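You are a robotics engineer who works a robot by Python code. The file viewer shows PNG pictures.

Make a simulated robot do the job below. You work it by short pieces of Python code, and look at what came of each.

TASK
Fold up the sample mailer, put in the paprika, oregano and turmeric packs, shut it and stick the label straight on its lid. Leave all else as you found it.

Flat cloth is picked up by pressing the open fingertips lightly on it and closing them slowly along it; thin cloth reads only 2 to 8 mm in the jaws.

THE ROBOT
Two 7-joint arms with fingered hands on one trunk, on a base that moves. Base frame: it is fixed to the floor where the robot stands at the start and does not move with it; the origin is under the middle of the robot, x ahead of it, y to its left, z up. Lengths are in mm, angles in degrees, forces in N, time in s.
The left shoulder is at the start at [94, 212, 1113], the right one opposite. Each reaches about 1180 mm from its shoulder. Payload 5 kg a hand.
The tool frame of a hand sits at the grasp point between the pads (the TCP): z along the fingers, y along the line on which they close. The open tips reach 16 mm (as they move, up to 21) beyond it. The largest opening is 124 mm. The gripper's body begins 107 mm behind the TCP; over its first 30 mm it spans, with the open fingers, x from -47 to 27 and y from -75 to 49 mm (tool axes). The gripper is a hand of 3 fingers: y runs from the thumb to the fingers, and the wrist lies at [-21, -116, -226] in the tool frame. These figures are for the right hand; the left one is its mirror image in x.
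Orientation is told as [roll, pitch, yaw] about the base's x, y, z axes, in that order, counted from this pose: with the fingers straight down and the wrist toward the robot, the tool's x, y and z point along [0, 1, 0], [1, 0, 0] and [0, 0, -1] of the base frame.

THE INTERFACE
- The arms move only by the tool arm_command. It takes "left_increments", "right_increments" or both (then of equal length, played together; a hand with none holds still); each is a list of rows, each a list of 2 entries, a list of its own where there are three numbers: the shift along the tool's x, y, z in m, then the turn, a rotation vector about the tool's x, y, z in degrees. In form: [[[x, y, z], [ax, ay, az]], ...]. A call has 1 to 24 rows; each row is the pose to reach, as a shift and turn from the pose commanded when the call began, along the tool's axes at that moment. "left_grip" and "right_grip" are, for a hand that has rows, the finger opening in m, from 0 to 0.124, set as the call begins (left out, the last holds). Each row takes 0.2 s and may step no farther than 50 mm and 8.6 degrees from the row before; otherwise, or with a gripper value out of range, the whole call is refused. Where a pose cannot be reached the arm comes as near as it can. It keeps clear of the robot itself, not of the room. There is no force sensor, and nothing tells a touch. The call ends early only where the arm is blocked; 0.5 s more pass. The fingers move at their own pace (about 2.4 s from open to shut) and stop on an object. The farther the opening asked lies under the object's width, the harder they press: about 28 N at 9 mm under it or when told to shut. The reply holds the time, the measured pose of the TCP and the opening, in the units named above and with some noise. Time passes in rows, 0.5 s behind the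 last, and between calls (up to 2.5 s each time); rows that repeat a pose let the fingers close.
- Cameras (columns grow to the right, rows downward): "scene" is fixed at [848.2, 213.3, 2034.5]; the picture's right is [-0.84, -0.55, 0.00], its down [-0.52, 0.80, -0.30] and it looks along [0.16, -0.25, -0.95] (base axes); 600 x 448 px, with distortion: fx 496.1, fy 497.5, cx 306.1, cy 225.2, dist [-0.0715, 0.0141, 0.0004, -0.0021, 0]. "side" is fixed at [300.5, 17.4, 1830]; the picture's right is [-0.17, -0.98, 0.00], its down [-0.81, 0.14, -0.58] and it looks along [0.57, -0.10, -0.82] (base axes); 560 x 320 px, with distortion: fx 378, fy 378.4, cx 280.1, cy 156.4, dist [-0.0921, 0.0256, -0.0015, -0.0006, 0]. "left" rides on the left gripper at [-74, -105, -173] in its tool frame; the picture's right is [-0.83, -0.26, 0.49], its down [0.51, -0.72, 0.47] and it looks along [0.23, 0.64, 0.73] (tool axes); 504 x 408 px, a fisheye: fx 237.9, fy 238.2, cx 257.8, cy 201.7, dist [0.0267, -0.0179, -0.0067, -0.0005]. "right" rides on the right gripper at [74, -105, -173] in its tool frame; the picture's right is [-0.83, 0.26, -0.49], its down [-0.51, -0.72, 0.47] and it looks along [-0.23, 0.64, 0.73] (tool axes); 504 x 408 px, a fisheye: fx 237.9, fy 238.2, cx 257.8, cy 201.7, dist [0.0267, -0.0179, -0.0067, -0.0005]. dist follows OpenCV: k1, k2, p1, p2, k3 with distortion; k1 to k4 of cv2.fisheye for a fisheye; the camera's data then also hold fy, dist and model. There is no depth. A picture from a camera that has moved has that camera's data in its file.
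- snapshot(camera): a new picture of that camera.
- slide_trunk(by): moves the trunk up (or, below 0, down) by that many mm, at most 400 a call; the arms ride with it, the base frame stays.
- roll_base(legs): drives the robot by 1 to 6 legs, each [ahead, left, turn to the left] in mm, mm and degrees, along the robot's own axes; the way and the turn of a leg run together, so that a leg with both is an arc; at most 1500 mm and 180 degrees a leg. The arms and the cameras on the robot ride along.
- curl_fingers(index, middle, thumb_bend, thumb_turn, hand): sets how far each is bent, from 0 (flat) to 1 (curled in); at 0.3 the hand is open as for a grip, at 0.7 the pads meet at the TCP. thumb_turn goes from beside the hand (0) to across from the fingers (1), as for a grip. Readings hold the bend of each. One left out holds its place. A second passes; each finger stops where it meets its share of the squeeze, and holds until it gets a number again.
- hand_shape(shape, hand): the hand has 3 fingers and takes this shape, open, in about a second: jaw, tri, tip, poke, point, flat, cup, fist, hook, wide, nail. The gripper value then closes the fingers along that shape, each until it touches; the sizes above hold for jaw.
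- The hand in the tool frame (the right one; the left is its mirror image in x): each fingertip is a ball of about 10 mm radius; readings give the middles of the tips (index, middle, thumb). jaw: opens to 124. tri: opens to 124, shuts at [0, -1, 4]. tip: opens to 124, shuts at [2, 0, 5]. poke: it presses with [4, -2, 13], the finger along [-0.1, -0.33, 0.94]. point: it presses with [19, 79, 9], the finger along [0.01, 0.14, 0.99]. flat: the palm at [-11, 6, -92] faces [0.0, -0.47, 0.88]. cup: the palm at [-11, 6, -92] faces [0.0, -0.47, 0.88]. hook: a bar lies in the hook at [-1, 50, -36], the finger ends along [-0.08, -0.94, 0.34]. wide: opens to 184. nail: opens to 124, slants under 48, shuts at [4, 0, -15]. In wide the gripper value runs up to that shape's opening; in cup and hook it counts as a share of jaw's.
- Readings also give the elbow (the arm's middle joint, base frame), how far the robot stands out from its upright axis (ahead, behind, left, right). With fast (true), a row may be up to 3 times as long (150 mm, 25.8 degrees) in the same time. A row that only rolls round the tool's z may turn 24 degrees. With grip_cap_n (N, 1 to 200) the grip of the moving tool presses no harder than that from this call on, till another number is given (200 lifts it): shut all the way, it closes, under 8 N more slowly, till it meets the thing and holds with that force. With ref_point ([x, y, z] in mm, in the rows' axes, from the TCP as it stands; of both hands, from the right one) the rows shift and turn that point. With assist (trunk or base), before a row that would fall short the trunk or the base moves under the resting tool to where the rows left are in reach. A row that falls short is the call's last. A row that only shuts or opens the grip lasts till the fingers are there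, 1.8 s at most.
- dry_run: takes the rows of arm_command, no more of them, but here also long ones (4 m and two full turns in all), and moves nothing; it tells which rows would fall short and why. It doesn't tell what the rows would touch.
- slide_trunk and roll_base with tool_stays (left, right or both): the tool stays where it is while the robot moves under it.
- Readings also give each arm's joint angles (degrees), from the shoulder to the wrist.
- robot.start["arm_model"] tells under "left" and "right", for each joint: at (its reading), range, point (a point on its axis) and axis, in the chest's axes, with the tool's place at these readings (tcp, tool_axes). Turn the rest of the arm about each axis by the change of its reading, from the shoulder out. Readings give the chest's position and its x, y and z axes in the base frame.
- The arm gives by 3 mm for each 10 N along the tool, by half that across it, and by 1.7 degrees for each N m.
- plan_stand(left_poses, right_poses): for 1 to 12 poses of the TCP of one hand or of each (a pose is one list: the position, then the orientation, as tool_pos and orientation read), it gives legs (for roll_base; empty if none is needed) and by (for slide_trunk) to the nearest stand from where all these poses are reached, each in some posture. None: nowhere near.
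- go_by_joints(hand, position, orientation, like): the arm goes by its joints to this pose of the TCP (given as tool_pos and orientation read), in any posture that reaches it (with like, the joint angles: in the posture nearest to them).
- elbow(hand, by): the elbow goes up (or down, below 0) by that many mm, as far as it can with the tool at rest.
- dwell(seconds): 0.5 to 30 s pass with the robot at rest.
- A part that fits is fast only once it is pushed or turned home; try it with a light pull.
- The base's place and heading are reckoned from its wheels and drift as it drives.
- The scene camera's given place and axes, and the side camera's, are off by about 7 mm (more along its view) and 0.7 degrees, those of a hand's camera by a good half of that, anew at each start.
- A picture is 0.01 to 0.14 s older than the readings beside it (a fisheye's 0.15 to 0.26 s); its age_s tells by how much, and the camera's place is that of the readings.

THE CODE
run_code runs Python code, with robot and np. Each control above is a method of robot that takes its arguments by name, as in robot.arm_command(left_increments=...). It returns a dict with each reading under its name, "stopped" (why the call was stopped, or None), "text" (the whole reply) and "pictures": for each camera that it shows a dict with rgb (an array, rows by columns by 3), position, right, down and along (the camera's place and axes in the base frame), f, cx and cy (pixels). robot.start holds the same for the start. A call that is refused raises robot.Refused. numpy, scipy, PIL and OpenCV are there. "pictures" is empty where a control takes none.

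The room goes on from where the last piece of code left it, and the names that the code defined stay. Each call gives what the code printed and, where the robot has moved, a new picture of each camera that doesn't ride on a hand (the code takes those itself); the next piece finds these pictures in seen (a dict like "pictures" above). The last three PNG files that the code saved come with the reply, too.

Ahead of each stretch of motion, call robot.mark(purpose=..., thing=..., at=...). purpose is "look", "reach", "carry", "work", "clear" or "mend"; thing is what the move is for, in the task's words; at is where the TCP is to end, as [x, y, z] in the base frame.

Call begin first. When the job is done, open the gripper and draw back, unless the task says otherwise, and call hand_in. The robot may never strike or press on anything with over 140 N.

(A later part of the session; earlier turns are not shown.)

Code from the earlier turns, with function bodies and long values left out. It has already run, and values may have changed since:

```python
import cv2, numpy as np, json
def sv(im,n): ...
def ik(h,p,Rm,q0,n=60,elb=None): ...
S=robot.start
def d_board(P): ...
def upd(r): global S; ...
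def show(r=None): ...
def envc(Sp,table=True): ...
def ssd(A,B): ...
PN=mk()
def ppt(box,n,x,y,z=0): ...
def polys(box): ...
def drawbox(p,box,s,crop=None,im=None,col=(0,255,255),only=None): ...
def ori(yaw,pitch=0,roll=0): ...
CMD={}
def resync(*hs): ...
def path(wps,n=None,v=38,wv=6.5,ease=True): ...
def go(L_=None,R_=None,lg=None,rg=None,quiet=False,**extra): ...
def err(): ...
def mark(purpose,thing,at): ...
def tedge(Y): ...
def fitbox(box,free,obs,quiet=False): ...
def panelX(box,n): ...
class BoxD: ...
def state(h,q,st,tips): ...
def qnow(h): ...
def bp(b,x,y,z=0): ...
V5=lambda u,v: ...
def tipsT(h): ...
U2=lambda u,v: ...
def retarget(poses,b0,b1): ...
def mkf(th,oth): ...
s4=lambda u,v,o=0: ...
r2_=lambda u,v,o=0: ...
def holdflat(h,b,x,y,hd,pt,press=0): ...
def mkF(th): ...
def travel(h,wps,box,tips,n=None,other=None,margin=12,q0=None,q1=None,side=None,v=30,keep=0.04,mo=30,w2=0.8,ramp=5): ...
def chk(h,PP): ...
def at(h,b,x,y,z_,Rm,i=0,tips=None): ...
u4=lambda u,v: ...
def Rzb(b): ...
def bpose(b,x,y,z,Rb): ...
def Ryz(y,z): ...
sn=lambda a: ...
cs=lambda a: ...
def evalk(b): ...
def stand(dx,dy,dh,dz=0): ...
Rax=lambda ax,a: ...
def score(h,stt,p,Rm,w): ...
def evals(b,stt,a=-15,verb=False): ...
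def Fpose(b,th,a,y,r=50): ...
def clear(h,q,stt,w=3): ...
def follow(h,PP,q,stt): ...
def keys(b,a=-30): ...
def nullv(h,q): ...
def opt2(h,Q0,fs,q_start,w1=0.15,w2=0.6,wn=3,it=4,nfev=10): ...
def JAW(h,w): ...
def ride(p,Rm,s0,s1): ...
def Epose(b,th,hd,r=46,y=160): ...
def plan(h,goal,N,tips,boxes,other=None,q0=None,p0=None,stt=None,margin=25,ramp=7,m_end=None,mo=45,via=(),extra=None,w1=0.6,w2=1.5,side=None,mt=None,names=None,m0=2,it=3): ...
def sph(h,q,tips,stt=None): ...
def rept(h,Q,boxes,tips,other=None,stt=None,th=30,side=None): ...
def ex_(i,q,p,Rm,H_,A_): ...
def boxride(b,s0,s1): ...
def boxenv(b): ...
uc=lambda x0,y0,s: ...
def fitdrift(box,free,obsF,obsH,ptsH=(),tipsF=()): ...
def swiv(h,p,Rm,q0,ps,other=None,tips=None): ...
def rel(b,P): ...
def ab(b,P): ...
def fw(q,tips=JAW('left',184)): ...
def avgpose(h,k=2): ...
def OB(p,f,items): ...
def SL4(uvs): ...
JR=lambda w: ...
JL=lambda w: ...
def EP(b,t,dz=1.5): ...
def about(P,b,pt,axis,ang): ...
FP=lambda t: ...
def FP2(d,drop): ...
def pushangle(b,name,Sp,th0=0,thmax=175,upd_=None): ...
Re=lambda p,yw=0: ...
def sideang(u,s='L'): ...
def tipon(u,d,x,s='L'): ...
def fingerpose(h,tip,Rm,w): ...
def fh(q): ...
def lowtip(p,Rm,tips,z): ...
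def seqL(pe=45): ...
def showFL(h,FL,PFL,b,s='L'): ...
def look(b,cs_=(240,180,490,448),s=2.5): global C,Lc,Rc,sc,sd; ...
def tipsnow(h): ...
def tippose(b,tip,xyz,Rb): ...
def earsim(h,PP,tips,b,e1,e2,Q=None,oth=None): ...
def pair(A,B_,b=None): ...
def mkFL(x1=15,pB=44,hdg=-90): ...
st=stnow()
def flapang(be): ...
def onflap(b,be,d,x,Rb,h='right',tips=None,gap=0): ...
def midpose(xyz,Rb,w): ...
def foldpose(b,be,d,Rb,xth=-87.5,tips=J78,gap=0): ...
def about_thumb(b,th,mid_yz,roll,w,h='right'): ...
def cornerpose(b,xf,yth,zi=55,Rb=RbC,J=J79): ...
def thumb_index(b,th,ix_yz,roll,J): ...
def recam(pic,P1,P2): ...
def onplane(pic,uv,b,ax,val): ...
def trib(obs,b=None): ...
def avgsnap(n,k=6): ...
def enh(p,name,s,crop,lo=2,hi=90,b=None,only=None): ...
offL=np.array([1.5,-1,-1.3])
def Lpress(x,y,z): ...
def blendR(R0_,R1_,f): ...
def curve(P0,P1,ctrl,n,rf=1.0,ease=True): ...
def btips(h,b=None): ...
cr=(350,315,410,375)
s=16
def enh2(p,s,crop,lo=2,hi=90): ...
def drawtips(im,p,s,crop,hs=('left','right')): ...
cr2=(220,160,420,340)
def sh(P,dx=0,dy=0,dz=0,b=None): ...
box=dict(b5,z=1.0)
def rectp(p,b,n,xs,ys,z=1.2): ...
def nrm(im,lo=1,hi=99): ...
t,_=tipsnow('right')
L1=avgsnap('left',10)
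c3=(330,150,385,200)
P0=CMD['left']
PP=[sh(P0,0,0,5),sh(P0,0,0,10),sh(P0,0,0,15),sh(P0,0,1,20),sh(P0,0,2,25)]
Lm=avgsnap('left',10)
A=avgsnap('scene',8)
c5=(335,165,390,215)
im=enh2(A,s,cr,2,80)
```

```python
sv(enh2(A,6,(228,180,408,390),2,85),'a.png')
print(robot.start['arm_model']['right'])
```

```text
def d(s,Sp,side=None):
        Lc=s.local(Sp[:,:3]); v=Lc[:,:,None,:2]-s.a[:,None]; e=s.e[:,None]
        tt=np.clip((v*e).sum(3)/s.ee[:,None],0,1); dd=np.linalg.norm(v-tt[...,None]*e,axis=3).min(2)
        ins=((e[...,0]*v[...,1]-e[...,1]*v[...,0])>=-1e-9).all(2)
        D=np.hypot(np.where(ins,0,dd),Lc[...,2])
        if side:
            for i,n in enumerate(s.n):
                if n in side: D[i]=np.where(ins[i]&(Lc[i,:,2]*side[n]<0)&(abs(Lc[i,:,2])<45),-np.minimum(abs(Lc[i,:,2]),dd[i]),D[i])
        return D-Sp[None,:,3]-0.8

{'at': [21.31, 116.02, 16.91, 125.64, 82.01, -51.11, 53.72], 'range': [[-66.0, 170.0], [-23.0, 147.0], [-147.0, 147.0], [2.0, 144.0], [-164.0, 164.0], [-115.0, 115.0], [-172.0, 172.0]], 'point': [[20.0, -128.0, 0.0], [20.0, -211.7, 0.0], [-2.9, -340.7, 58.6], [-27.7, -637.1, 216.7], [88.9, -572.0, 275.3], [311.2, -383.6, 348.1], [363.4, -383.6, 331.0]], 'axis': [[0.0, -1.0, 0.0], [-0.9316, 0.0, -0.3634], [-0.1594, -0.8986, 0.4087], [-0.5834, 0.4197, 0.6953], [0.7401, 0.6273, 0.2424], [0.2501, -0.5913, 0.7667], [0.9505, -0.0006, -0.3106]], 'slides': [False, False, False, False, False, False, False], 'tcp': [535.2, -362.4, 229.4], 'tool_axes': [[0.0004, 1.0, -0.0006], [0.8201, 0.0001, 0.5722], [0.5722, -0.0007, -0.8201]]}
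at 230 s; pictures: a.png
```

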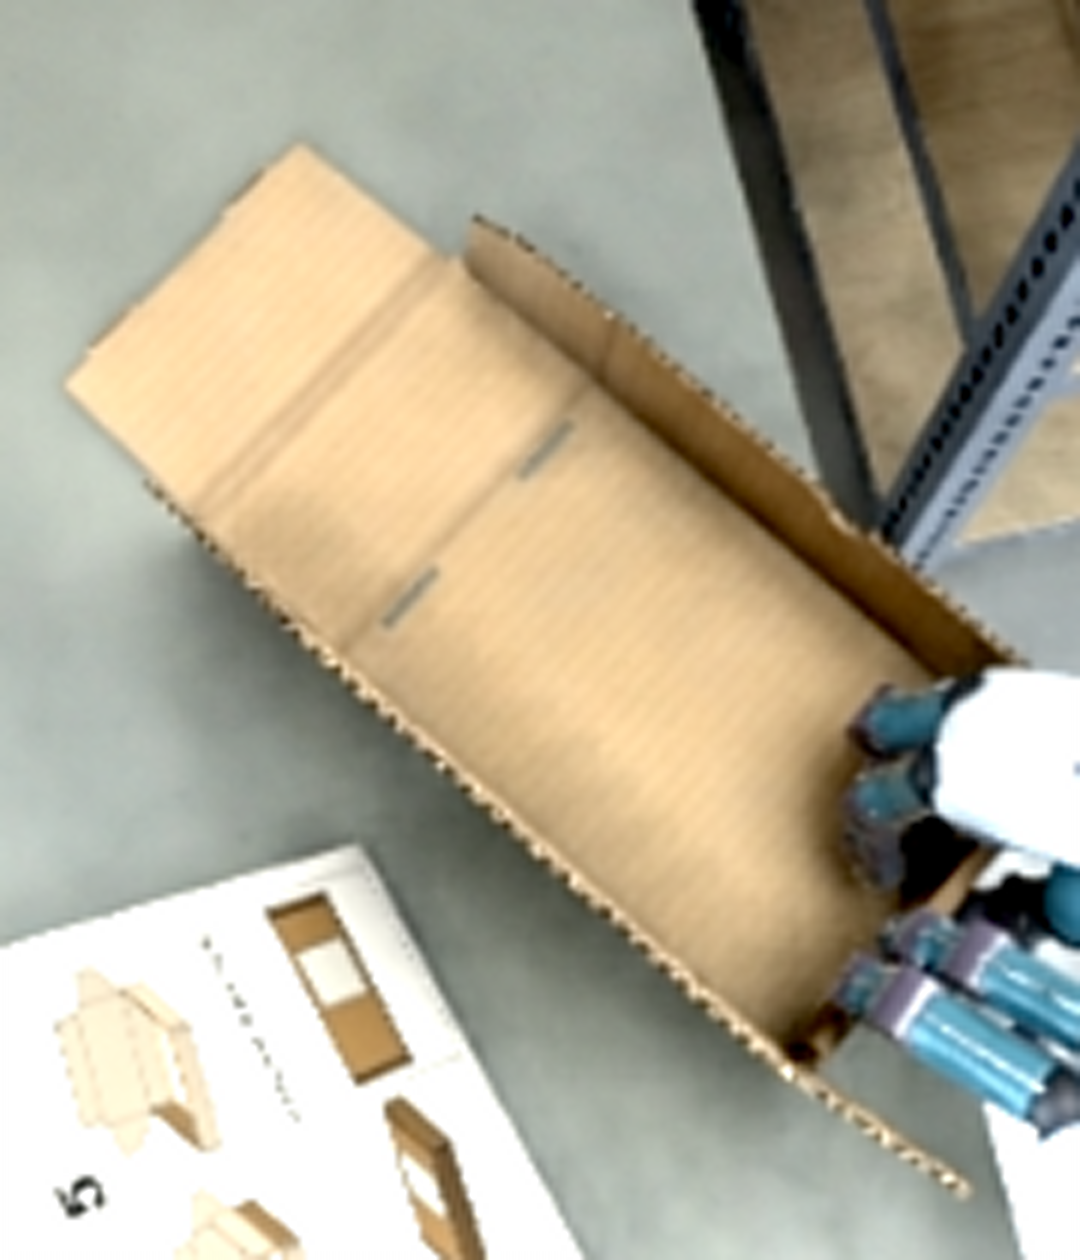

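```python
PN['IR']=('TR',(0,-205),(0,-1),[(-73,-205),(73,-205),(71,-281),(-71,-281)]); PN['TR']=('SR',(0,-196.6),(0,-1),[(-74,-196.6),(74,-196.6),(74,-205),(-74,-205)]); PN['SR']=('base',(0,-120),(0,-1),[(-77,-120),(77,-120),(77,-196.6),(-77,-196.6)])
PN['IL']=('TL',(0,205),(0,1),[(-73,205),(73,205),(71,281),(-71,281)]); PN['TL']=('SL',(0,196.6),(0,1),[(-74,196.6),(74,196.6),(74,205),(-74,205)]); PN['SL']=('base',(0,120),(0,1),[(-77,120),(77,120),(77,196.6),(-77,196.6)])
obs=OB(A,uc(228,180,6),[('IR',(-71.5,-281,1),(303,143)),('IR',(71.5,-281,1),(66,384)),('base',(-56.5,-114.5,1),(572,424)),('base',(-24.5,-114.5,1),(522,478)),('base',(24.5,-114.5,1),(437,570)),('base',(56.5,-114.5,1),(385,628)),('dL',(250,178,0),(968,1190))])
obs+=OB(Lm,uc(220,160,6),[('base',(77,121,-1.2),(283,1000)),('base',(-77,121,-1.2),(1108,622)),('SL',(-77,196.6,-1.2),(905,186)),('F',(-154,119,-1.2),(948,172))])
box=fitbox(dict(box,TL=90,IL=90,B=84,F=84),['x','y','yaw','SL','F','lid'],obs)
print(btips('left'),btips('right'))
bT=dict(box,c=(-222,510),yaw=0)
RbL=ori(-90,20,0); tpL0=JAW('left',8)
def Lgrasp(b,x=8,y=117.5,z=56):
    p,Rm=tippose(b,JAW('left',8).mean(0)*[1,0,1],(x,y,z),RbL); return p-offL,Rm
PL=path([CMD['left'],Lgrasp(box),Lgrasp(bT)],n=16,ease=False); QL,e=follow('left',PL,qnow('left'),st); oL=sph('left',QL[-1],tpL0); print(QL[-1].round(),e,envc(oL))
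def earpt(b,n,th,r,z):
    sg=-1 if n=='eFR' else 1; bb=dict(b); bb[n]=th
    P=ppt(bb,n,sg*(76+z-1.2),-118-r,0); Rm,_=panelX(bb,n); return P,-Rm[:,2]
def earpose(b,n,th,Rb,tip,r=56,z=45,gap=0):
    P,nv=earpt(b,n,th,r,z); Rm=Rzb(b)@Rb; return P+nv*(11.2+gap)-Rm@tip,Rm
J=JAW('right',124); bE=dict(bT,F=87,B=87)
E1=ori(-52,0,-18)
seq=[];bs=[]
for th in (0,20,40,60,80,100,115,130):
    seq.append(earpose(bE,'eFR',th,E1,J[2])); bs.append(dict(bE,eFR=th))
E2=ori(-45,0,-25); E3=ori(-60,0,-12)
for th in (0,20,40,60,80,100,115,130):
    Rb=blendR(E2,E3,th/130); c=[earpose(bE,'eBR',th,Rb,J[k]) for k in (0,1)]
    nv=earpt(bE,'eBR',th,56,45)[1]; k=int(np.argmax([x[0]@nv for x in c])); seq.append(c[k]); bs.append(dict(bE,eFR=87,eBR=th))
Q0,e=follow('right',path([CMD['right'],seq[0]],n=8,ease=False),qnow('right'),st)
Q,e=follow('right',seq,Q0[-1],st); print(e); rept('right',Q,bs,J,other=oL,th=15)
```

```text
{'c': (-181.8, 325.4), 'yaw': 33.3, 'B': 84.0, 'lid': -2.3, 'F': 83.6, 'dL': 10.3, 'eBL': 90.0, 'eFL': 90.0, 'z': 1.0, 'SL': 87.1, 'TL': 90.0, 'IL': 90.0} res [[-0.0, -0.1], [-0.1, 0.4], [0.6, 0.1], [0.2, 0.6], [0.8, 0.0], [0.5, 0.1], [-0.3, -0.2], [-1.0, -0.5], [-0.3, -0.4], [0.1, -0.1], [-0.5, -4.8]]
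[[ 26.8 114.6 102.3]
 [ 50.  116.7 103.5]
 [ 32.  149.9  67. ]] [[ -0.4  91.6  33.5]
 [-25.6  95.5  31.5]
 [-10.4 131.5  31. ]]
[ 87.  72. -91. 115.  62. -15.  13.] 0.2602089037859113 {'shelf': np.float64(464.2011746325658), 'board': np.float64(104.4362461924098), 'wall': np.float64(580.3020114447197), 'table': np.float64(43.43907019008871)}
0.29566757831968
0 [-46, -231, 47] [83, 29, -70, 81, 43, -56, 64] table:27 | eFR:-1#25
1 [-26, -232, 48] [84, 26, -71, 77, 43, -56, 63] table:28 | eFR:0#26
2 [-7, -225, 49] [84, 24, -71, 75, 43, -56, 63] table:29 | eFR:0#26
3 [8, -213, 50] [85, 22, -71, 74, 42, -57, 64] table:30 | eFR:0#26
4 [18, -196, 51] [85, 21, -71, 75, 41, -57, 66] table:31 | eFR:0#26
5 [22, -177, 51] [84, 20, -72, 76, 40, -59, 68] table:31 | eFR:0#26
6 [21, -162, 51] [84, 20, -72, 78, 39, -60, 70] table:31 | eFR:0#26 eBR:12#13
7 [15, -148, 50] [83, 21, -72, 81, 38, -61, 71] table:31 | eFR:0#26 eBR:3#13
8 [47, -114, 55] [82, 19, -71, 78, 44, -53, 65] table:34 | eBR:-6#18 dR:-7#9
9 [30, -113, 56] [82, 21, -71, 82, 41, -56, 69] table:35 | eBR:-4#18 dR:3#10
10 [14, -105, 57] [82, 21, -72, 85, 38, -61, 73] table:36 | eBR:-1#18 dR:12#10
11 [-16, -106, 49] [81, 24, -72, 90, 35, -64, 76] table:29 | F:2#24 eBR:0#13
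12 [-25, -87, 50] [81, 23, -73, 93, 32, -69, 80] table:30 | F:-3#24 eBR:0#13
13 [-26, -66, 51] [81, 22, -74, 95, 30, -75, 84] table:31 | F:-2#25 eFR:3#19 eBR:0#13
14 [-23, -49, 51] [81, 20, -75, 95, 28, -78, 86] table:32 oth:69 | F:3#25 eFR:-5#18 eBR:0#13
15 [-16, -34, 50] [81, 18, -76, 94, 27, -82, 88] table:32 oth:52 | F:13#25 eFR:6#17 eBR:0#13
at 230 s; pictures: none, as the robot has not moved
```

```python
J=JAW('right',58); print(J)
def evalpose(P,b,q0,tp=J,skip=()):
    q,e=ik('right',st[1].T@(P[0]-st[0]),st[1].T@P[1],q0); p,Rm,H_,A_=state('right',q,st,tp); Sp=np.r_[H_,A_[2:]]; bd=BoxD(b); D=bd.d(Sp)
    return q,{n:(round(D[j].min()),int(D[j].argmin())) for j,n in enumerate(bd.n) if D[j].min()<20},{k:round(v) for k,v in envc(Sp).items() if v<50},round(ssd(Sp,oL))
q0=Q[0]
for hd,pit,ro in ((-75,-15,-25),(-75,-15,-15),(-60,-15,-25),(-90,-15,-25),(-75,-22,-20),(-60,-22,-15),(-90,-22,-20)):
    print(hd,pit,ro)
    for n,th in (('eBR',0),('eBR',60),('eBR',130),('eFR',0),('eFR',130)):
        P=earpose(bE,n,th,ori(hd,pit,ro if n=='eBR' else -10),J[2],r=56,z=56); print('  ',n,th,*[x.round().astype(int).tolist() if isinstance(x,np.ndarray) else x for x in evalpose(P,dict(bE,**{n:th}),q0)])
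```

```text
[[  8.46774194  38.53225806   5.        ]
 [-16.          39.           5.        ]
 [  0.         -39.53225806   3.        ]]
-75 -15 -25
   eBR 0 [88, 7, -66, 49, 48, -59, 73] {'eBR': (-9, 25), 'dR': (13, 23)} {'table': 18} 236
   eBR 60 [84, 15, -66, 66, 46, -64, 79] {'eBR': (-3, 25), 'IR': (19, 19)} {'table': 21} 223
   eBR 130 [82, 16, -67, 75, 41, -68, 87] {'eBR': (0, 26), 'SR': (20, 19)} {'table': 21} 158
   eFR 0 [85, 25, -70, 79, 46, -80, 79] {'eFR': (0, 25)} {'table': 34} 240
   eFR 130 [85, 17, -71, 78, 43, -83, 85] {'eFR': (-3, 25)} {'table': 24} 158
-75 -15 -15
   eBR 0 [92, 1, -68, 40, 48, -66, 69] {'eBR': (-6, 25), 'dR': (5, 22)} {'table': 20} 215
   eBR 60 [88, 11, -69, 60, 46, -72, 76] {'eBR': (-2, 25)} {'table': 22} 220
   eBR 130 [86, 12, -69, 70, 42, -77, 84] {'eBR': (0, 26)} {'table': 23} 157
   eFR 0 [85, 25, -70, 79, 46, -80, 79] {'eFR': (0, 25)} {'table': 34} 240
   eFR 130 [85, 17, -71, 78, 43, -83, 85] {'eFR': (-3, 25)} {'table': 24} 158
-60 -15 -25
   eBR 0 [90, 4, -67, 39, 62, -55, 48] {'eBR': (-8, 25), 'dR': (15, 22)} {'table': 18} 246
   eBR 60 [87, 14, -68, 59, 59, -58, 58] {'eBR': (-1, 25), 'IR': (19, 19)} {'table': 21} 225
   eBR 130 [84, 15, -69, 70, 53, -62, 68] {'B': (18, 13), 'eBR': (0, 26), 'SR': (20, 19), 'dR': (12, 8)} {'table': 21} 160
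   eFR 0 [87, 25, -72, 77, 53, -73, 63] {'eFR': (0, 25), 'IR': (19, 19)} {'table': 27} 234
   eFR 130 [87, 17, -72, 76, 49, -76, 70] {'eFR': (-2, 25)} {'table': 24} 152
-90 -15 -25
   eBR 0 [86, 7, -65, 55, 37, -66, 92] {'eBR': (-10, 25), 'IR': (19, 19), 'dR': (9, 23)} {'table': 18} 207
   eBR 60 [82, 15, -65, 70, 35, -72, 97] {'eBR': (-4, 25), 'IR': (19, 19)} {'table': 21} 203
   eBR 130 [80, 15, -66, 79, 32, -77, 103] {'eBR': (0, 26), 'SR': (20, 19)} {'table': 21} 150
   eFR 0 [83, 24, -67, 81, 41, -87, 94] {'eFR': (0, 25)} {'table': 48} 248
   eFR 130 [83, 16, -68, 80, 38, -91, 99] {'eFR': (-3, 25)} {'table': 26} 156
-75 -22 -20
   eBR 0 [92, 1, -66, 35, 57, -63, 61] {'eBR': (-7, 25), 'dR': (14, 23)} {'table': 10} 233
   eBR 60 [88, 11, -67, 57, 55, -68, 71] {'eBR': (0, 25), 'TR': (20, 19), 'IR': (11, 19)} {'table': 13} 225
   eBR 130 [85, 13, -67, 68, 50, -72, 79] {'eBR': (0, 26), 'SR': (12, 19)} {'table': 13} 160
   eFR 0 [86, 24, -69, 74, 54, -79, 74] {'eFR': (0, 25), 'IR': (12, 19)} {'table': 28} 255
   eFR 130 [86, 16, -70, 74, 51, -83, 81] {'eFR': (-1, 25), 'SR': (13, 19)} {'table': 15} 161
-60 -22 -15
   eBR 0 [98, -11, -67, 9, 68, -60, 32] {'eBR': (-7, 25), 'dR': (10, 22)} {'table': 12} 205
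   eBR 60 [92, 7, -71, 46, 64, -68, 51] {'eBR': (0, 26), 'TR': (17, 19), 'IR': (12, 19)} {'table': 14} 225
   eBR 130 [89, 9, -71, 60, 59, -71, 61] {'B': (16, 13), 'eBR': (0, 26), 'SR': (12, 19), 'dR': (2, 4)} {'table': 14} 161
   eFR 0 [89, 23, -73, 71, 61, -74, 58] {'eFR': (-1, 25), 'IR': (10, 19)} {'table': 18} 251
   eFR 130 [88, 15, -72, 70, 57, -77, 65] {'eFR': (0, 25), 'SR': (13, 19)} {'table': 15} 161
-90 -22 -20
   eBR 0 [89, 3, -64, 45, 47, -68, 83] {'eBR': (-8, 25), 'IR': (13, 19), 'dR': (11, 23)} {'table': 10} 227
   eBR 60 [85, 12, -65, 63, 45, -74, 89] {'eBR': (-2, 25), 'IR': (11, 19)} {'table': 13} 223
   eBR 130 [82, 13, -65, 72, 42, -78, 97] {'eBR': (0, 26), 'SR': (12, 19)} {'table': 14} 159
   eFR 0 [84, 24, -66, 78, 49, -85, 90] {'eFR': (0, 26), 'IR': (15, 13)} {'table': 42} 255
   eFR 130 [84, 16, -67, 77, 45, -89, 96] {'eFR': (-2, 25), 'SR': (13, 19)} {'table': 17} 160
at 230 s; pictures: none, as the robot has not moved
```

```python
def flap_state(b,Sa,be):
    tl=min(be/2+ (max(be-86,0)/2),90) if be>0 else 0
    tl=min(tl,be)
    return dict(b,SR=Sa,TR=tl,IR=be-tl,eFR=89,eBR=89)
def flappose(b,Sa,be,Rb,x,rf=55,gap=0,tip=None):
    bb=flap_state(b,Sa,be); P=ppt(bb,'IR',x,-205-rf,0); nv=-panelX(bb,'IR')[0][:,2]; Rm=Rzb(b)@Rb; tip=J[2] if tip is None else tip
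    return (P+nv*(11.2+gap)-Rm@tip,Rm),bb
bW=dict(bT,F=89,B=89)
tab=[(0,0,-100,-5,-58,-58,14),(8,7,-100,-5,-55,-56,4),(22,19,-98,-7,-48,-52,0),(43,37,-95,-10,-38,-42,0),(62,37,-92,-12,-28,-28,0),(78,37,-90,-14,-22,-15,0),(90,37,-90,-15,-18,-8,0),(90,60,-90,-15,-15,-4,0),(90,85,-90,-15,-14,0,0),(90,110,-90,-12,-14,0,0),(90,132,-90,-6,-14,0,0)]
seq=[];bs=[]
for Sa,be,hd,pit,ro,x,gap in tab:
    P,bb=flappose(bW,Sa,be,ori(hd,pit,ro),x,gap=gap); seq.append(P); bs.append(bb)
Q0,e=follow('right',path([earpose(bE,'eFR',130,ori(-75,-15,-10),J[2]),seq[0]],n=10,ease=False),np.array([85,17,-71,78,43,-83,85.]),st)
Q,e=follow('right',seq,Q0[-1],st); print(e); rept('right',Q,bs,J,other=oL,th=15)
for P in seq: print([rel(bW,(P[0]+P[1]@t_,P[1]))[0].round().tolist() for t_ in J])
for pit in (20,30,38):
    RbL=ori(-90,pit,0); PL=path([CMD['left'],Lgrasp(box),Lgrasp(bT)],n=16,ease=False); QL,e=follow('left',PL,qnow('left'),st); print(pit,QL[[3,7,11,15]].round().tolist(),e)
```

```text
0.2921112272407039
0 [-65, -299, -24] [60, 27, -56, 80, -7, -44, 135] shelf:26 table:15 | IR:1#24
1 [-63, -300, 13] [64, 29, -57, 83, 0, -50, 130] shelf:29 table:17 | IR:-10#25
2 [-56, -286, 60] [70, 30, -59, 87, 13, -57, 121] shelf:44 table:42 | IR:-13#25
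3 [-43, -240, 110] [78, 29, -62, 90, 27, -69, 111]  | IR:-8#24
4 [-27, -199, 128] [83, 24, -64, 88, 35, -79, 105]  | IR:-1#25
5 [-13, -161, 133] [86, 20, -65, 85, 39, -85, 102]  | IR:0#26
6 [-6, -132, 129] [87, 17, -66, 84, 40, -89, 102]  | IR:0#26
7 [-2, -113, 115] [87, 15, -67, 83, 40, -92, 102]  | IR:0#26
8 [2, -99, 93] [86, 14, -69, 82, 39, -91, 103]  | eFR:8#19 eBR:10#13 SR:5#13 TR:5#13 IR:0#26
9 [1, -96, 67] [85, 13, -71, 82, 35, -91, 105] table:41 | eFR:3#19 eBR:3#13 SR:2#13 TR:12#12 IR:0#26
10 [0, -103, 48] [84, 13, -74, 82, 30, -91, 108] table:26 | eFR:11#19 eBR:11#13 SR:10#13 IR:0#26
[[-60.0, -338.0, -22.0], [-73.0, -337.0, -42.0], [-58.0, -260.0, -24.0]]
[[-58.0, -340.0, 15.0], [-71.0, -338.0, -5.0], [-56.0, -261.0, 13.0]]
[[-49.0, -326.0, 60.0], [-65.0, -324.0, 42.0], [-52.0, -247.0, 62.0]]
[[-33.0, -278.0, 106.0], [-52.0, -277.0, 91.0], [-42.0, -201.0, 113.0]]
[[-15.0, -236.0, 121.0], [-36.0, -236.0, 109.0], [-28.0, -160.0, 133.0]]
[[1.0, -197.0, 123.0], [-22.0, -198.0, 113.0], [-15.0, -122.0, 139.0]]
[[7.0, -168.0, 118.0], [-16.0, -169.0, 110.0], [-8.0, -93.0, 136.0]]
[[10.0, -149.0, 103.0], [-14.0, -149.0, 96.0], [-4.0, -74.0, 122.0]]
[[14.0, -135.0, 80.0], [-10.0, -136.0, 74.0], [0.0, -61.0, 100.0]]
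[[13.0, -133.0, 57.0], [-11.0, -133.0, 51.0], [0.0, -57.0, 73.0]]
[[11.0, -141.0, 41.0], [-13.0, -141.0, 36.0], [0.0, -63.0, 49.0]]
20 [[66.0, 42.0, -67.0, 110.0, -6.0, -57.0, 73.0], [73.0, 43.0, -69.0, 107.0, 15.0, -56.0, 62.0], [75.0, 55.0, -73.0, 111.0, 28.0, -38.0, 48.0], [87.0, 72.0, -91.0, 115.0, 62.0, -15.0, 13.0]] 0.2602089037859113
30 [[65.0, 43.0, -67.0, 110.0, -11.0, -55.0, 75.0], [69.0, 47.0, -69.0, 110.0, 2.0, -46.0, 68.0], [70.0, 59.0, -73.0, 113.0, 9.0, -27.0, 62.0], [81.0, 74.0, -89.0, 114.0, 19.0, -3.0, 52.0]] 0.23871564713639581
38 [[63.0, 43.0, -67.0, 109.0, -16.0, -52.0, 78.0], [64.0, 49.0, -68.0, 110.0, -13.0, -37.0, 77.0], [63.0, 59.0, -68.0, 112.0, -12.0, -20.0, 78.0], [47.0, 71.0, -53.0, 113.0, -18.0, 3.0, 81.0]] 0.23694798831009142
at 230 s; pictures: none, as the robot has not moved
```

```python
RbL=ori(-90,10,0)
gL=Lgrasp(box,8,119,55)
PR0=CMD['right']; up=(PR0[0]-PR0[1][:,2]*78,PR0[1])
hov=tippose(bT,J[2],(-15,-205,128),ori(-75,-15,-20))
N=14
PRp=path([PR0,(PR0[0]-PR0[1][:,2]*45,PR0[1]),(up[0]+[0,-12,8],blendR(PR0[1],hov[1],.12)),hov],n=12); PRp+= [PRp[-1]]*(N-12)
PL0=CMD['left']
PLp=[PL0]*2+curve(PL0,gL,[bp(box,28,128,112),bp(box,8,121,118)],N-2,rf=0.8)
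tR=np.array([JAW('right',min(58,26+10.4*i)) for i in range(N)]); tL=np.array([JAW('left',min(44,30+10.4*i)) for i in range(N)])
QR,e1=follow('right',PRp,qnow('right'),st); QL,e2=follow('left',PLp,qnow('left'),st)
oRs=[sph('right',q,t_) for q,t_ in zip(QR,tR)]; oLs=[sph('left',q,t_) for q,t_ in zip(QL,tL)]
rept('right',QR,box,tR,other=oLs,th=20); print(); rept('left',QL,box,tL,other=oRs,th=20); print(chk('left',PLp),chk('right',PRp),e1,e2)
# slide
def bmix(b0,b1,f,g=None):
    g=f if g is None else g; p0=bp(b0,8,119); p1=bp(b1,8,119); yw=b0['yaw']+(b1['yaw']-b0['yaw'])*g; p=p0+(p1-p0)*f
    return dict(b0,yaw=yw,c=tuple((p-Rax('z',yw)@np.array([8,119,0]))[:2]))
fs=[(i/12-0.8*np.sin(2*np.pi*i/12)/(2*np.pi)) for i in range(1,13)]
bsl=[bmix(box,bT,f) for f in fs]; PS=[Lgrasp(b,8,119,55) for b in bsl]
QS,e=follow('left',PS,QL[-1],st); print(e); rept('left',QS,bsl,JAW('left',8),other=oRs[-1],th=-5); rept('right',[QR[-1]]*12,bsl,J,th=30)
for b in bsl[::2]+[bsl[-1]]: print(round(d_board(np.concatenate([pg for pg in polys(b).values()])).min()), (bp(b,15,-10)[0]-tedge(bp(b,15,-10)[1])).round())
```

```text
0 [-15, 124, 52] [80, 25, -73, 95, 31, -70, 80] table:34 oth:28 | eFL:6#13 eBL:11#13 SL:10#13 TL:16#12 IL:2#13
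1 [-20, 124, 67] [81, 26, -72, 96, 33, -71, 80] oth:32 | eFL:11#13 eBL:18#13 SL:16#13 TL:13#13 IL:8#13
2 [-25, 122, 84] [82, 26, -72, 97, 34, -72, 79] oth:32 | eFL:19#19 TL:15#13 IL:15#13
3 [-33, 119, 107] [83, 27, -70, 98, 36, -74, 79] oth:34 | 
4 [-40, 111, 120] [84, 28, -69, 98, 38, -75, 79] oth:42 | 
5 [-47, 99, 121] [84, 27, -68, 96, 40, -75, 79] oth:47 | 
6 [-53, 82, 121] [85, 27, -67, 92, 42, -75, 80] oth:48 | 
7 [-58, 62, 121] [85, 26, -66, 89, 44, -75, 79] oth:42 | F:18#19
8 [-61, 40, 121] [86, 25, -66, 84, 45, -75, 78] oth:37 | F:16#19
9 [-64, 18, 121] [87, 23, -65, 80, 47, -74, 77] oth:37 | F:14#19
10 [-66, -3, 121] [88, 22, -64, 75, 48, -74, 76] oth:42 | F:13#19
11 [-67, -25, 121] [89, 20, -64, 69, 49, -73, 74] oth:55 | F:13#19
12 [-67, -25, 121] [89, 20, -64, 69, 49, -73, 74] oth:56 | F:13#19
13 [-67, -25, 121] [89, 20, -64, 69, 49, -73, 74] oth:57 | F:13#19

0 [34, 136, 88] [58, 45, -63, 112, -31, -54, 86] oth:28 | eBL:14#19 SL:16#19 TL:14#13 IL:14#13
1 [34, 136, 88] [58, 45, -63, 112, -31, -54, 86] oth:32 | eBL:18#19 TL:18#13 IL:18#13
2 [33, 135, 90] [59, 45, -64, 113, -25, -55, 83] oth:32 | 
3 [32, 134, 93] [62, 45, -64, 113, -19, -56, 79] oth:34 | 
4 [30, 132, 97] [64, 46, -65, 114, -11, -57, 76] oth:42 | 
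5 [27, 130, 102] [68, 45, -65, 113, -3, -59, 72] oth:47 | 
6 [23, 128, 105] [71, 45, -66, 113, 5, -60, 68] oth:48 | 
7 [18, 126, 105] [73, 44, -67, 111, 12, -62, 65] oth:42 | 
8 [14, 124, 100] [75, 43, -67, 110, 18, -64, 62] oth:37 | 
9 [10, 122, 93] [76, 42, -68, 108, 22, -65, 60] oth:37 | SL:19#26 TL:19#26 IL:20#13
10 [7, 122, 83] [77, 41, -68, 106, 26, -65, 58] oth:42 | eBL:20#19 SL:19#26 TL:16#13 IL:16#13
11 [6, 122, 74] [78, 40, -69, 105, 28, -66, 57] oth:55 | eFL:20#13 eBL:18#19 SL:19#26 TL:15#13 IL:15#13
12 [5, 121, 66] [77, 40, -69, 104, 27, -65, 57] oth:56 | eFL:19#13 eBL:18#19 SL:19#26 TL:17#13 IL:15#13
13 [5, 121, 61] [77, 40, -69, 104, 27, -65, 57] table:44 oth:57 | eFL:18#13 eBL:18#19 SL:20#26 TL:20#12 IL:14#13
(10, np.float64(4.7)) (25, np.float64(3.3)) 0.2900480429283528 0.2508691007958805
0.2521508183889241
0 [5, 121, 61] [77, 41, -69, 104, 27, -64, 57] oth:70 | 
1 [5, 121, 61] [77, 42, -69, 105, 28, -63, 56] oth:77 | 
2 [5, 121, 61] [76, 44, -69, 106, 30, -61, 54]  | 
3 [4, 121, 61] [76, 47, -69, 108, 32, -58, 50]  | 
4 [4, 121, 61] [76, 51, -70, 110, 36, -53, 46]  | 
5 [4, 121, 61] [76, 56, -71, 112, 41, -48, 40]  | 
6 [4, 121, 61] [76, 60, -72, 113, 47, -43, 32]  | 
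7 [4, 121, 61] [77, 63, -74, 114, 54, -38, 24]  | 
8 [4, 121, 61] [78, 66, -75, 114, 60, -36, 17]  | 
9 [4, 121, 61] [78, 68, -76, 114, 64, -34, 11]  | 
10 [4, 121, 61] [79, 69, -76, 114, 67, -33, 8]  | 
11 [4, 121, 61] [79, 69, -76, 114, 68, -33, 6]  | 
0 [-68, -28, 121] [89, 20, -64, 69, 49, -73, 74]  | F:13#19
1 [-70, -36, 121] [89, 20, -64, 69, 49, -73, 74]  | F:13#19
2 [-72, -49, 121] [89, 20, -64, 69, 49, -73, 74]  | F:13#19
3 [-73, -71, 121] [89, 20, -64, 69, 49, -73, 74]  | F:13#19 eFR:17#19
4 [-71, -99, 121] [89, 20, -64, 69, 49, -73, 74]  | F:17#19 eFR:15#19
5 [-64, -132, 121] [89, 20, -64, 69, 49, -73, 74]  | eFR:19#19
6 [-52, -165, 121] [89, 20, -64, 69, 49, -73, 74]  | 
7 [-37, -194, 121] [89, 20, -64, 69, 49, -73, 74]  | 
8 [-23, -216, 121] [89, 20, -64, 69, 49, -73, 74]  | 
9 [-12, -230, 121] [89, 20, -64, 69, 49, -73, 74]  | 
10 [-6, -238, 121] [89, 20, -64, 69, 49, -73, 74]  | 
11 [-3, -242, 121] [89, 20, -64, 69, 49, -73, 74]  | 
73 91.0
66 87.0
56 77.0
61 62.0
45 50.0
39 45.0
38 44.0
at 230 s; pictures: none, as the robot has not moved
```

```python
offL=np.array([0,-1.5,0]); gL=Lgrasp(box,8,119,55)
hov=tippose(bT,J[2],(-15,-205,138),ori(-75,-15,-20))
PRp=path([PR0,(PR0[0]-PR0[1][:,2]*45,PR0[1]),(up[0]+[0,-12,12],blendR(PR0[1],hov[1],.12)),hov],n=12); PRp+= [PRp[-1]]*(N-12)
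PLp=[PL0]*2+curve(PL0,gL,[bp(box,28,128,112),bp(box,8,121,118)],N-2,rf=0.8)
mark('reach','locked near side wall of the mailer, to hold it',gL[0])
r=go(PLp,PRp,lg=44,rg=58,grip_cap_n=200)
A=avgsnap('scene',6); Lm=avgsnap('left',4)
im=enh2(A,6,(228,180,428,400),2,85); drawbox(A,box,6,(228,180,428,400),im=im,only=['TL','base','IR']); drawtips(im,A,6,(228,180,428,400)); sv(im,'a.png')
sv(drawbox(Lm,box,2.5,im=enh2(Lm,2.5,(0,0,504,408),2,95),only=['SL','TL','F','B']),'b.png'); print(btips('left'))
```

```text
t 234.5 stopped: None base [-22.6, -51.3, -0.2]
left T [-241.8  429.9   58.2] [  0.1 -10.  -56.9] w 43.8 wide q [ 76  40 -69 104  27 -65  57] elb [-216. 1002.  247.]
right T [-221.8  266.8  127.2] [ 20.3  14.1 -70. ] w 55.3 jaw q [ 89  20 -63  70  49 -75  74] elb [-771.  365.  294.]
  left meas-cmd [ 1.2 -0.1 -1.1] [ 0.1 -0.1 -0.1] tips [[-8, 31, 5], [15, 32, 4], [0, -32, 3]]
  right meas-cmd [ 2.7 -1.2 -3.9] [-0.1  0.3 -0.1] tips [[9, 39, 5], [-16, 38, 5], [0, -40, 4]]
[[ -0.9  88.5  59. ]
 [ 22.4  87.8  59.9]
 [  7.1 151.6  49.8]]
at 234 s; pictures: scene, side, a.png, b.png
```

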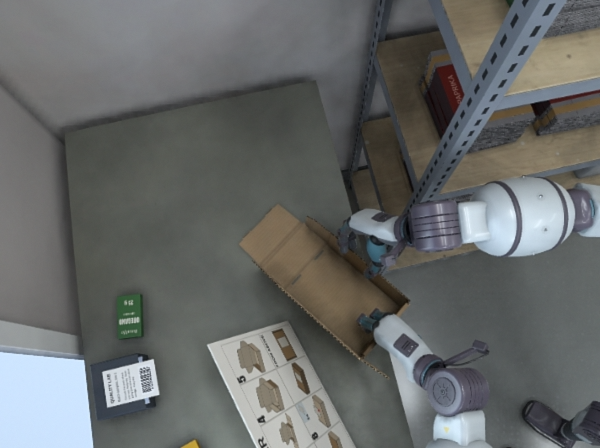

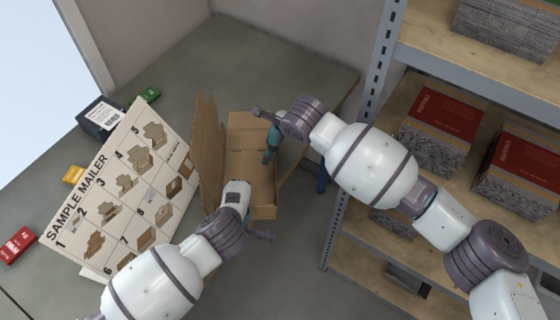

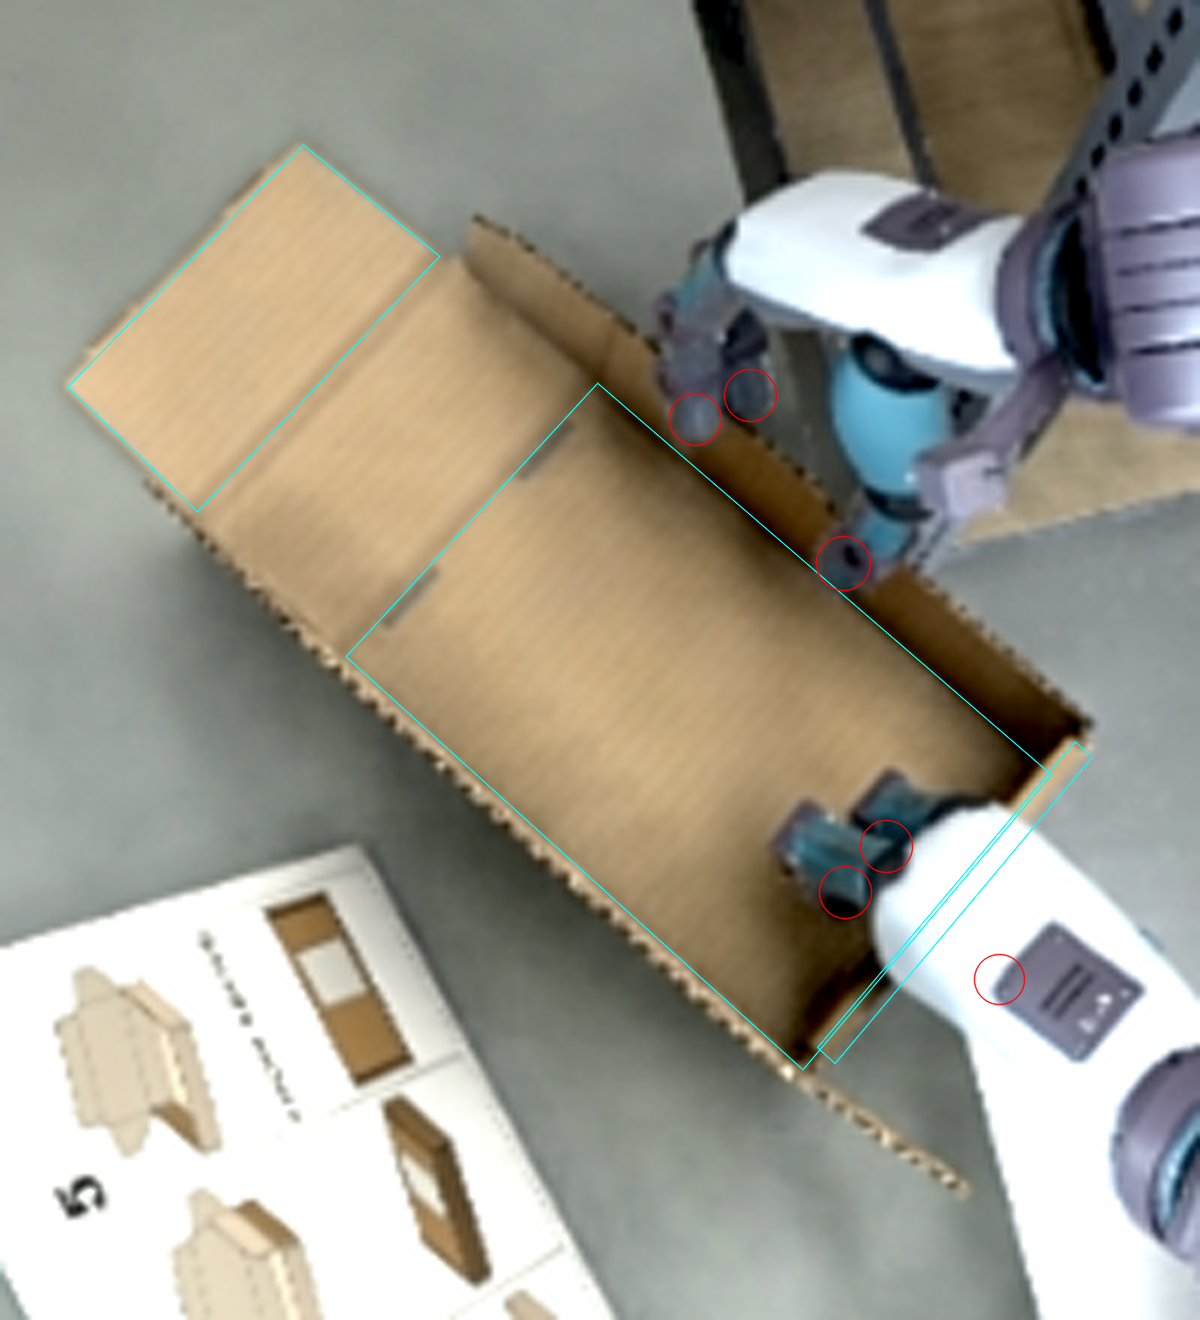

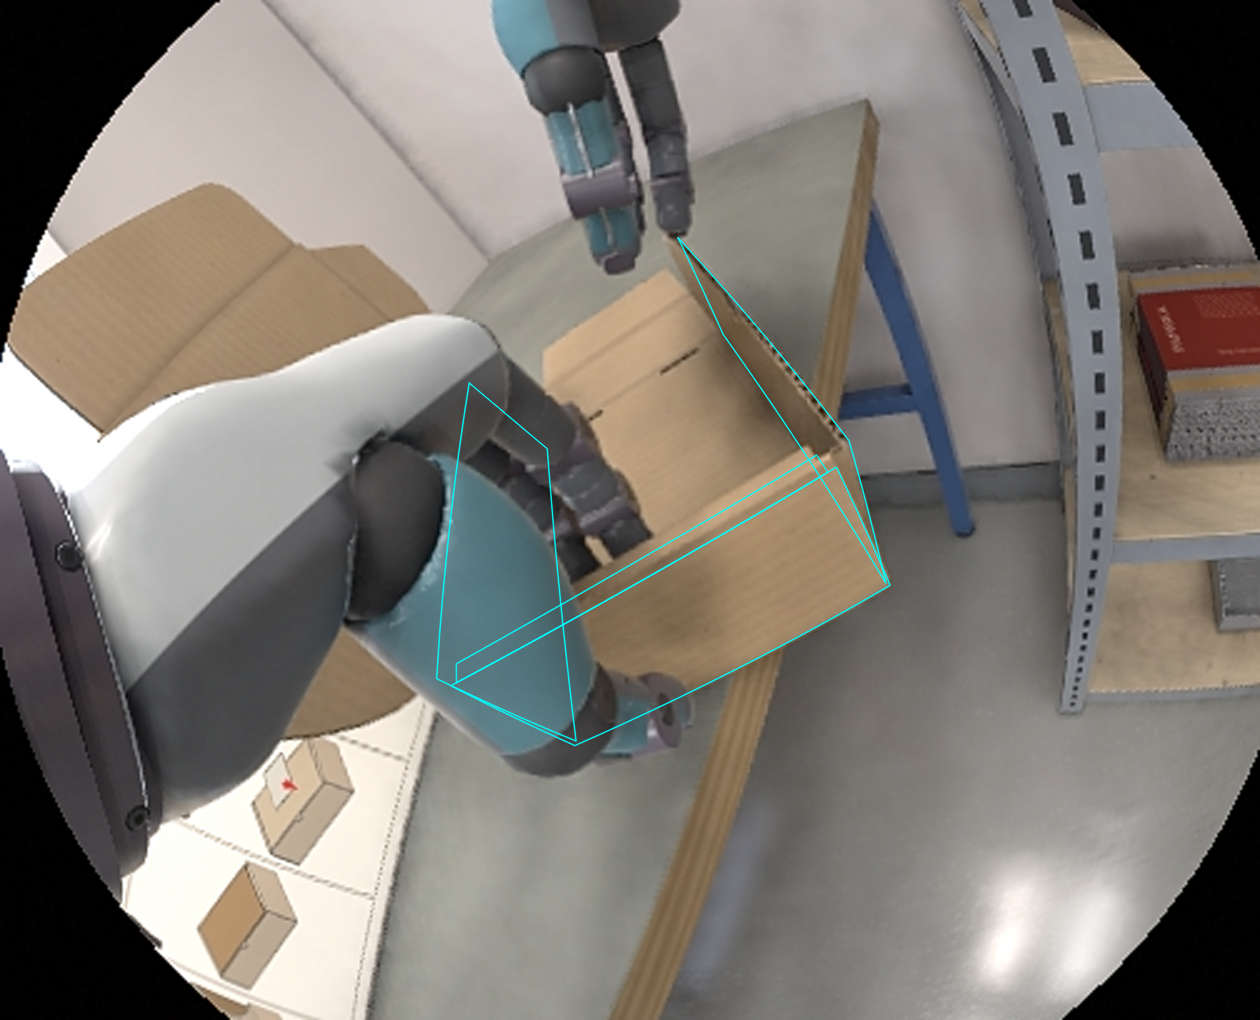

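```python
resync('right'); box=dict(box,SL=89.5)
mark('carry','mailer',PS[-1][0])
go([CMD['left']],None,lg=0,quiet=True); print(S['left_grip_width'],S['left_fingertips'])
PS=[Lgrasp(b,8,119,55+min(1.0,0.5*i)) for i,b in enumerate(bsl)]; PS[-1]=Lgrasp(bsl[-1],8,119,55)
go(PS,None)
box=dict(bsl[-1]); box['c']=tuple(bp(box,0,2)[:2])
A=avgsnap('scene',6); Lm=avgsnap('left',4); R_m=avgsnap('right',4)
crs=(290,230,480,448)
im=enh2(A,6,crs,2,85); drawbox(A,box,6,crs,im=im,only=['TL','base','IR']); drawtips(im,A,6,crs); sv(im,'a.png')
sv(drawbox(Lm,box,2.5,im=enh2(Lm,2.5,(0,0,504,408),2,95),only=['SL','TL','F','B','IR']),'b.png'); sv(drawbox(R_m,box,2.5,im=enh2(R_m,2.5,(0,0,504,408),2,95)),'c.png'); print(btips('left'))
```

```text
7.0 [[-10.2, 12.1, 4.0], [15.1, 12.7, 5.6], [-0.5, -12.2, 2.3]]
t 239.9 stopped: None base [-22.6, -51.3, -0.2]
left T [-215.   630.4   57.8] [  0.2 -10.1 -90.2] w 6.6 wide q [ 78  69 -76 114  68 -32   6] elb [-205. 1216.  351.]
right T [-221.5  267.1  127. ] [ 20.3  14.1 -70. ] w 55.3 jaw q [ 88  20 -63  70  49 -75  74] elb [-769.  364.  294.]
  left meas-cmd [ 1.6 -0.8 -1.5] [-0.1 -0.2 -0.1] tips [[-10, 12, 4], [15, 13, 6], [0, -12, 2]]
  right meas-cmd [ 0.3  0.3 -0.2] [0. 0. 0.] tips [[9, 39, 5], [-16, 38, 5], [0, -40, 4]]
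[[ -3.3 105.8  55.9]
 [ 22.  104.9  54.6]
 [  6.5 130.   53.4]]
at 240 s; pictures: scene, side, a.png, b.png, c.png
```

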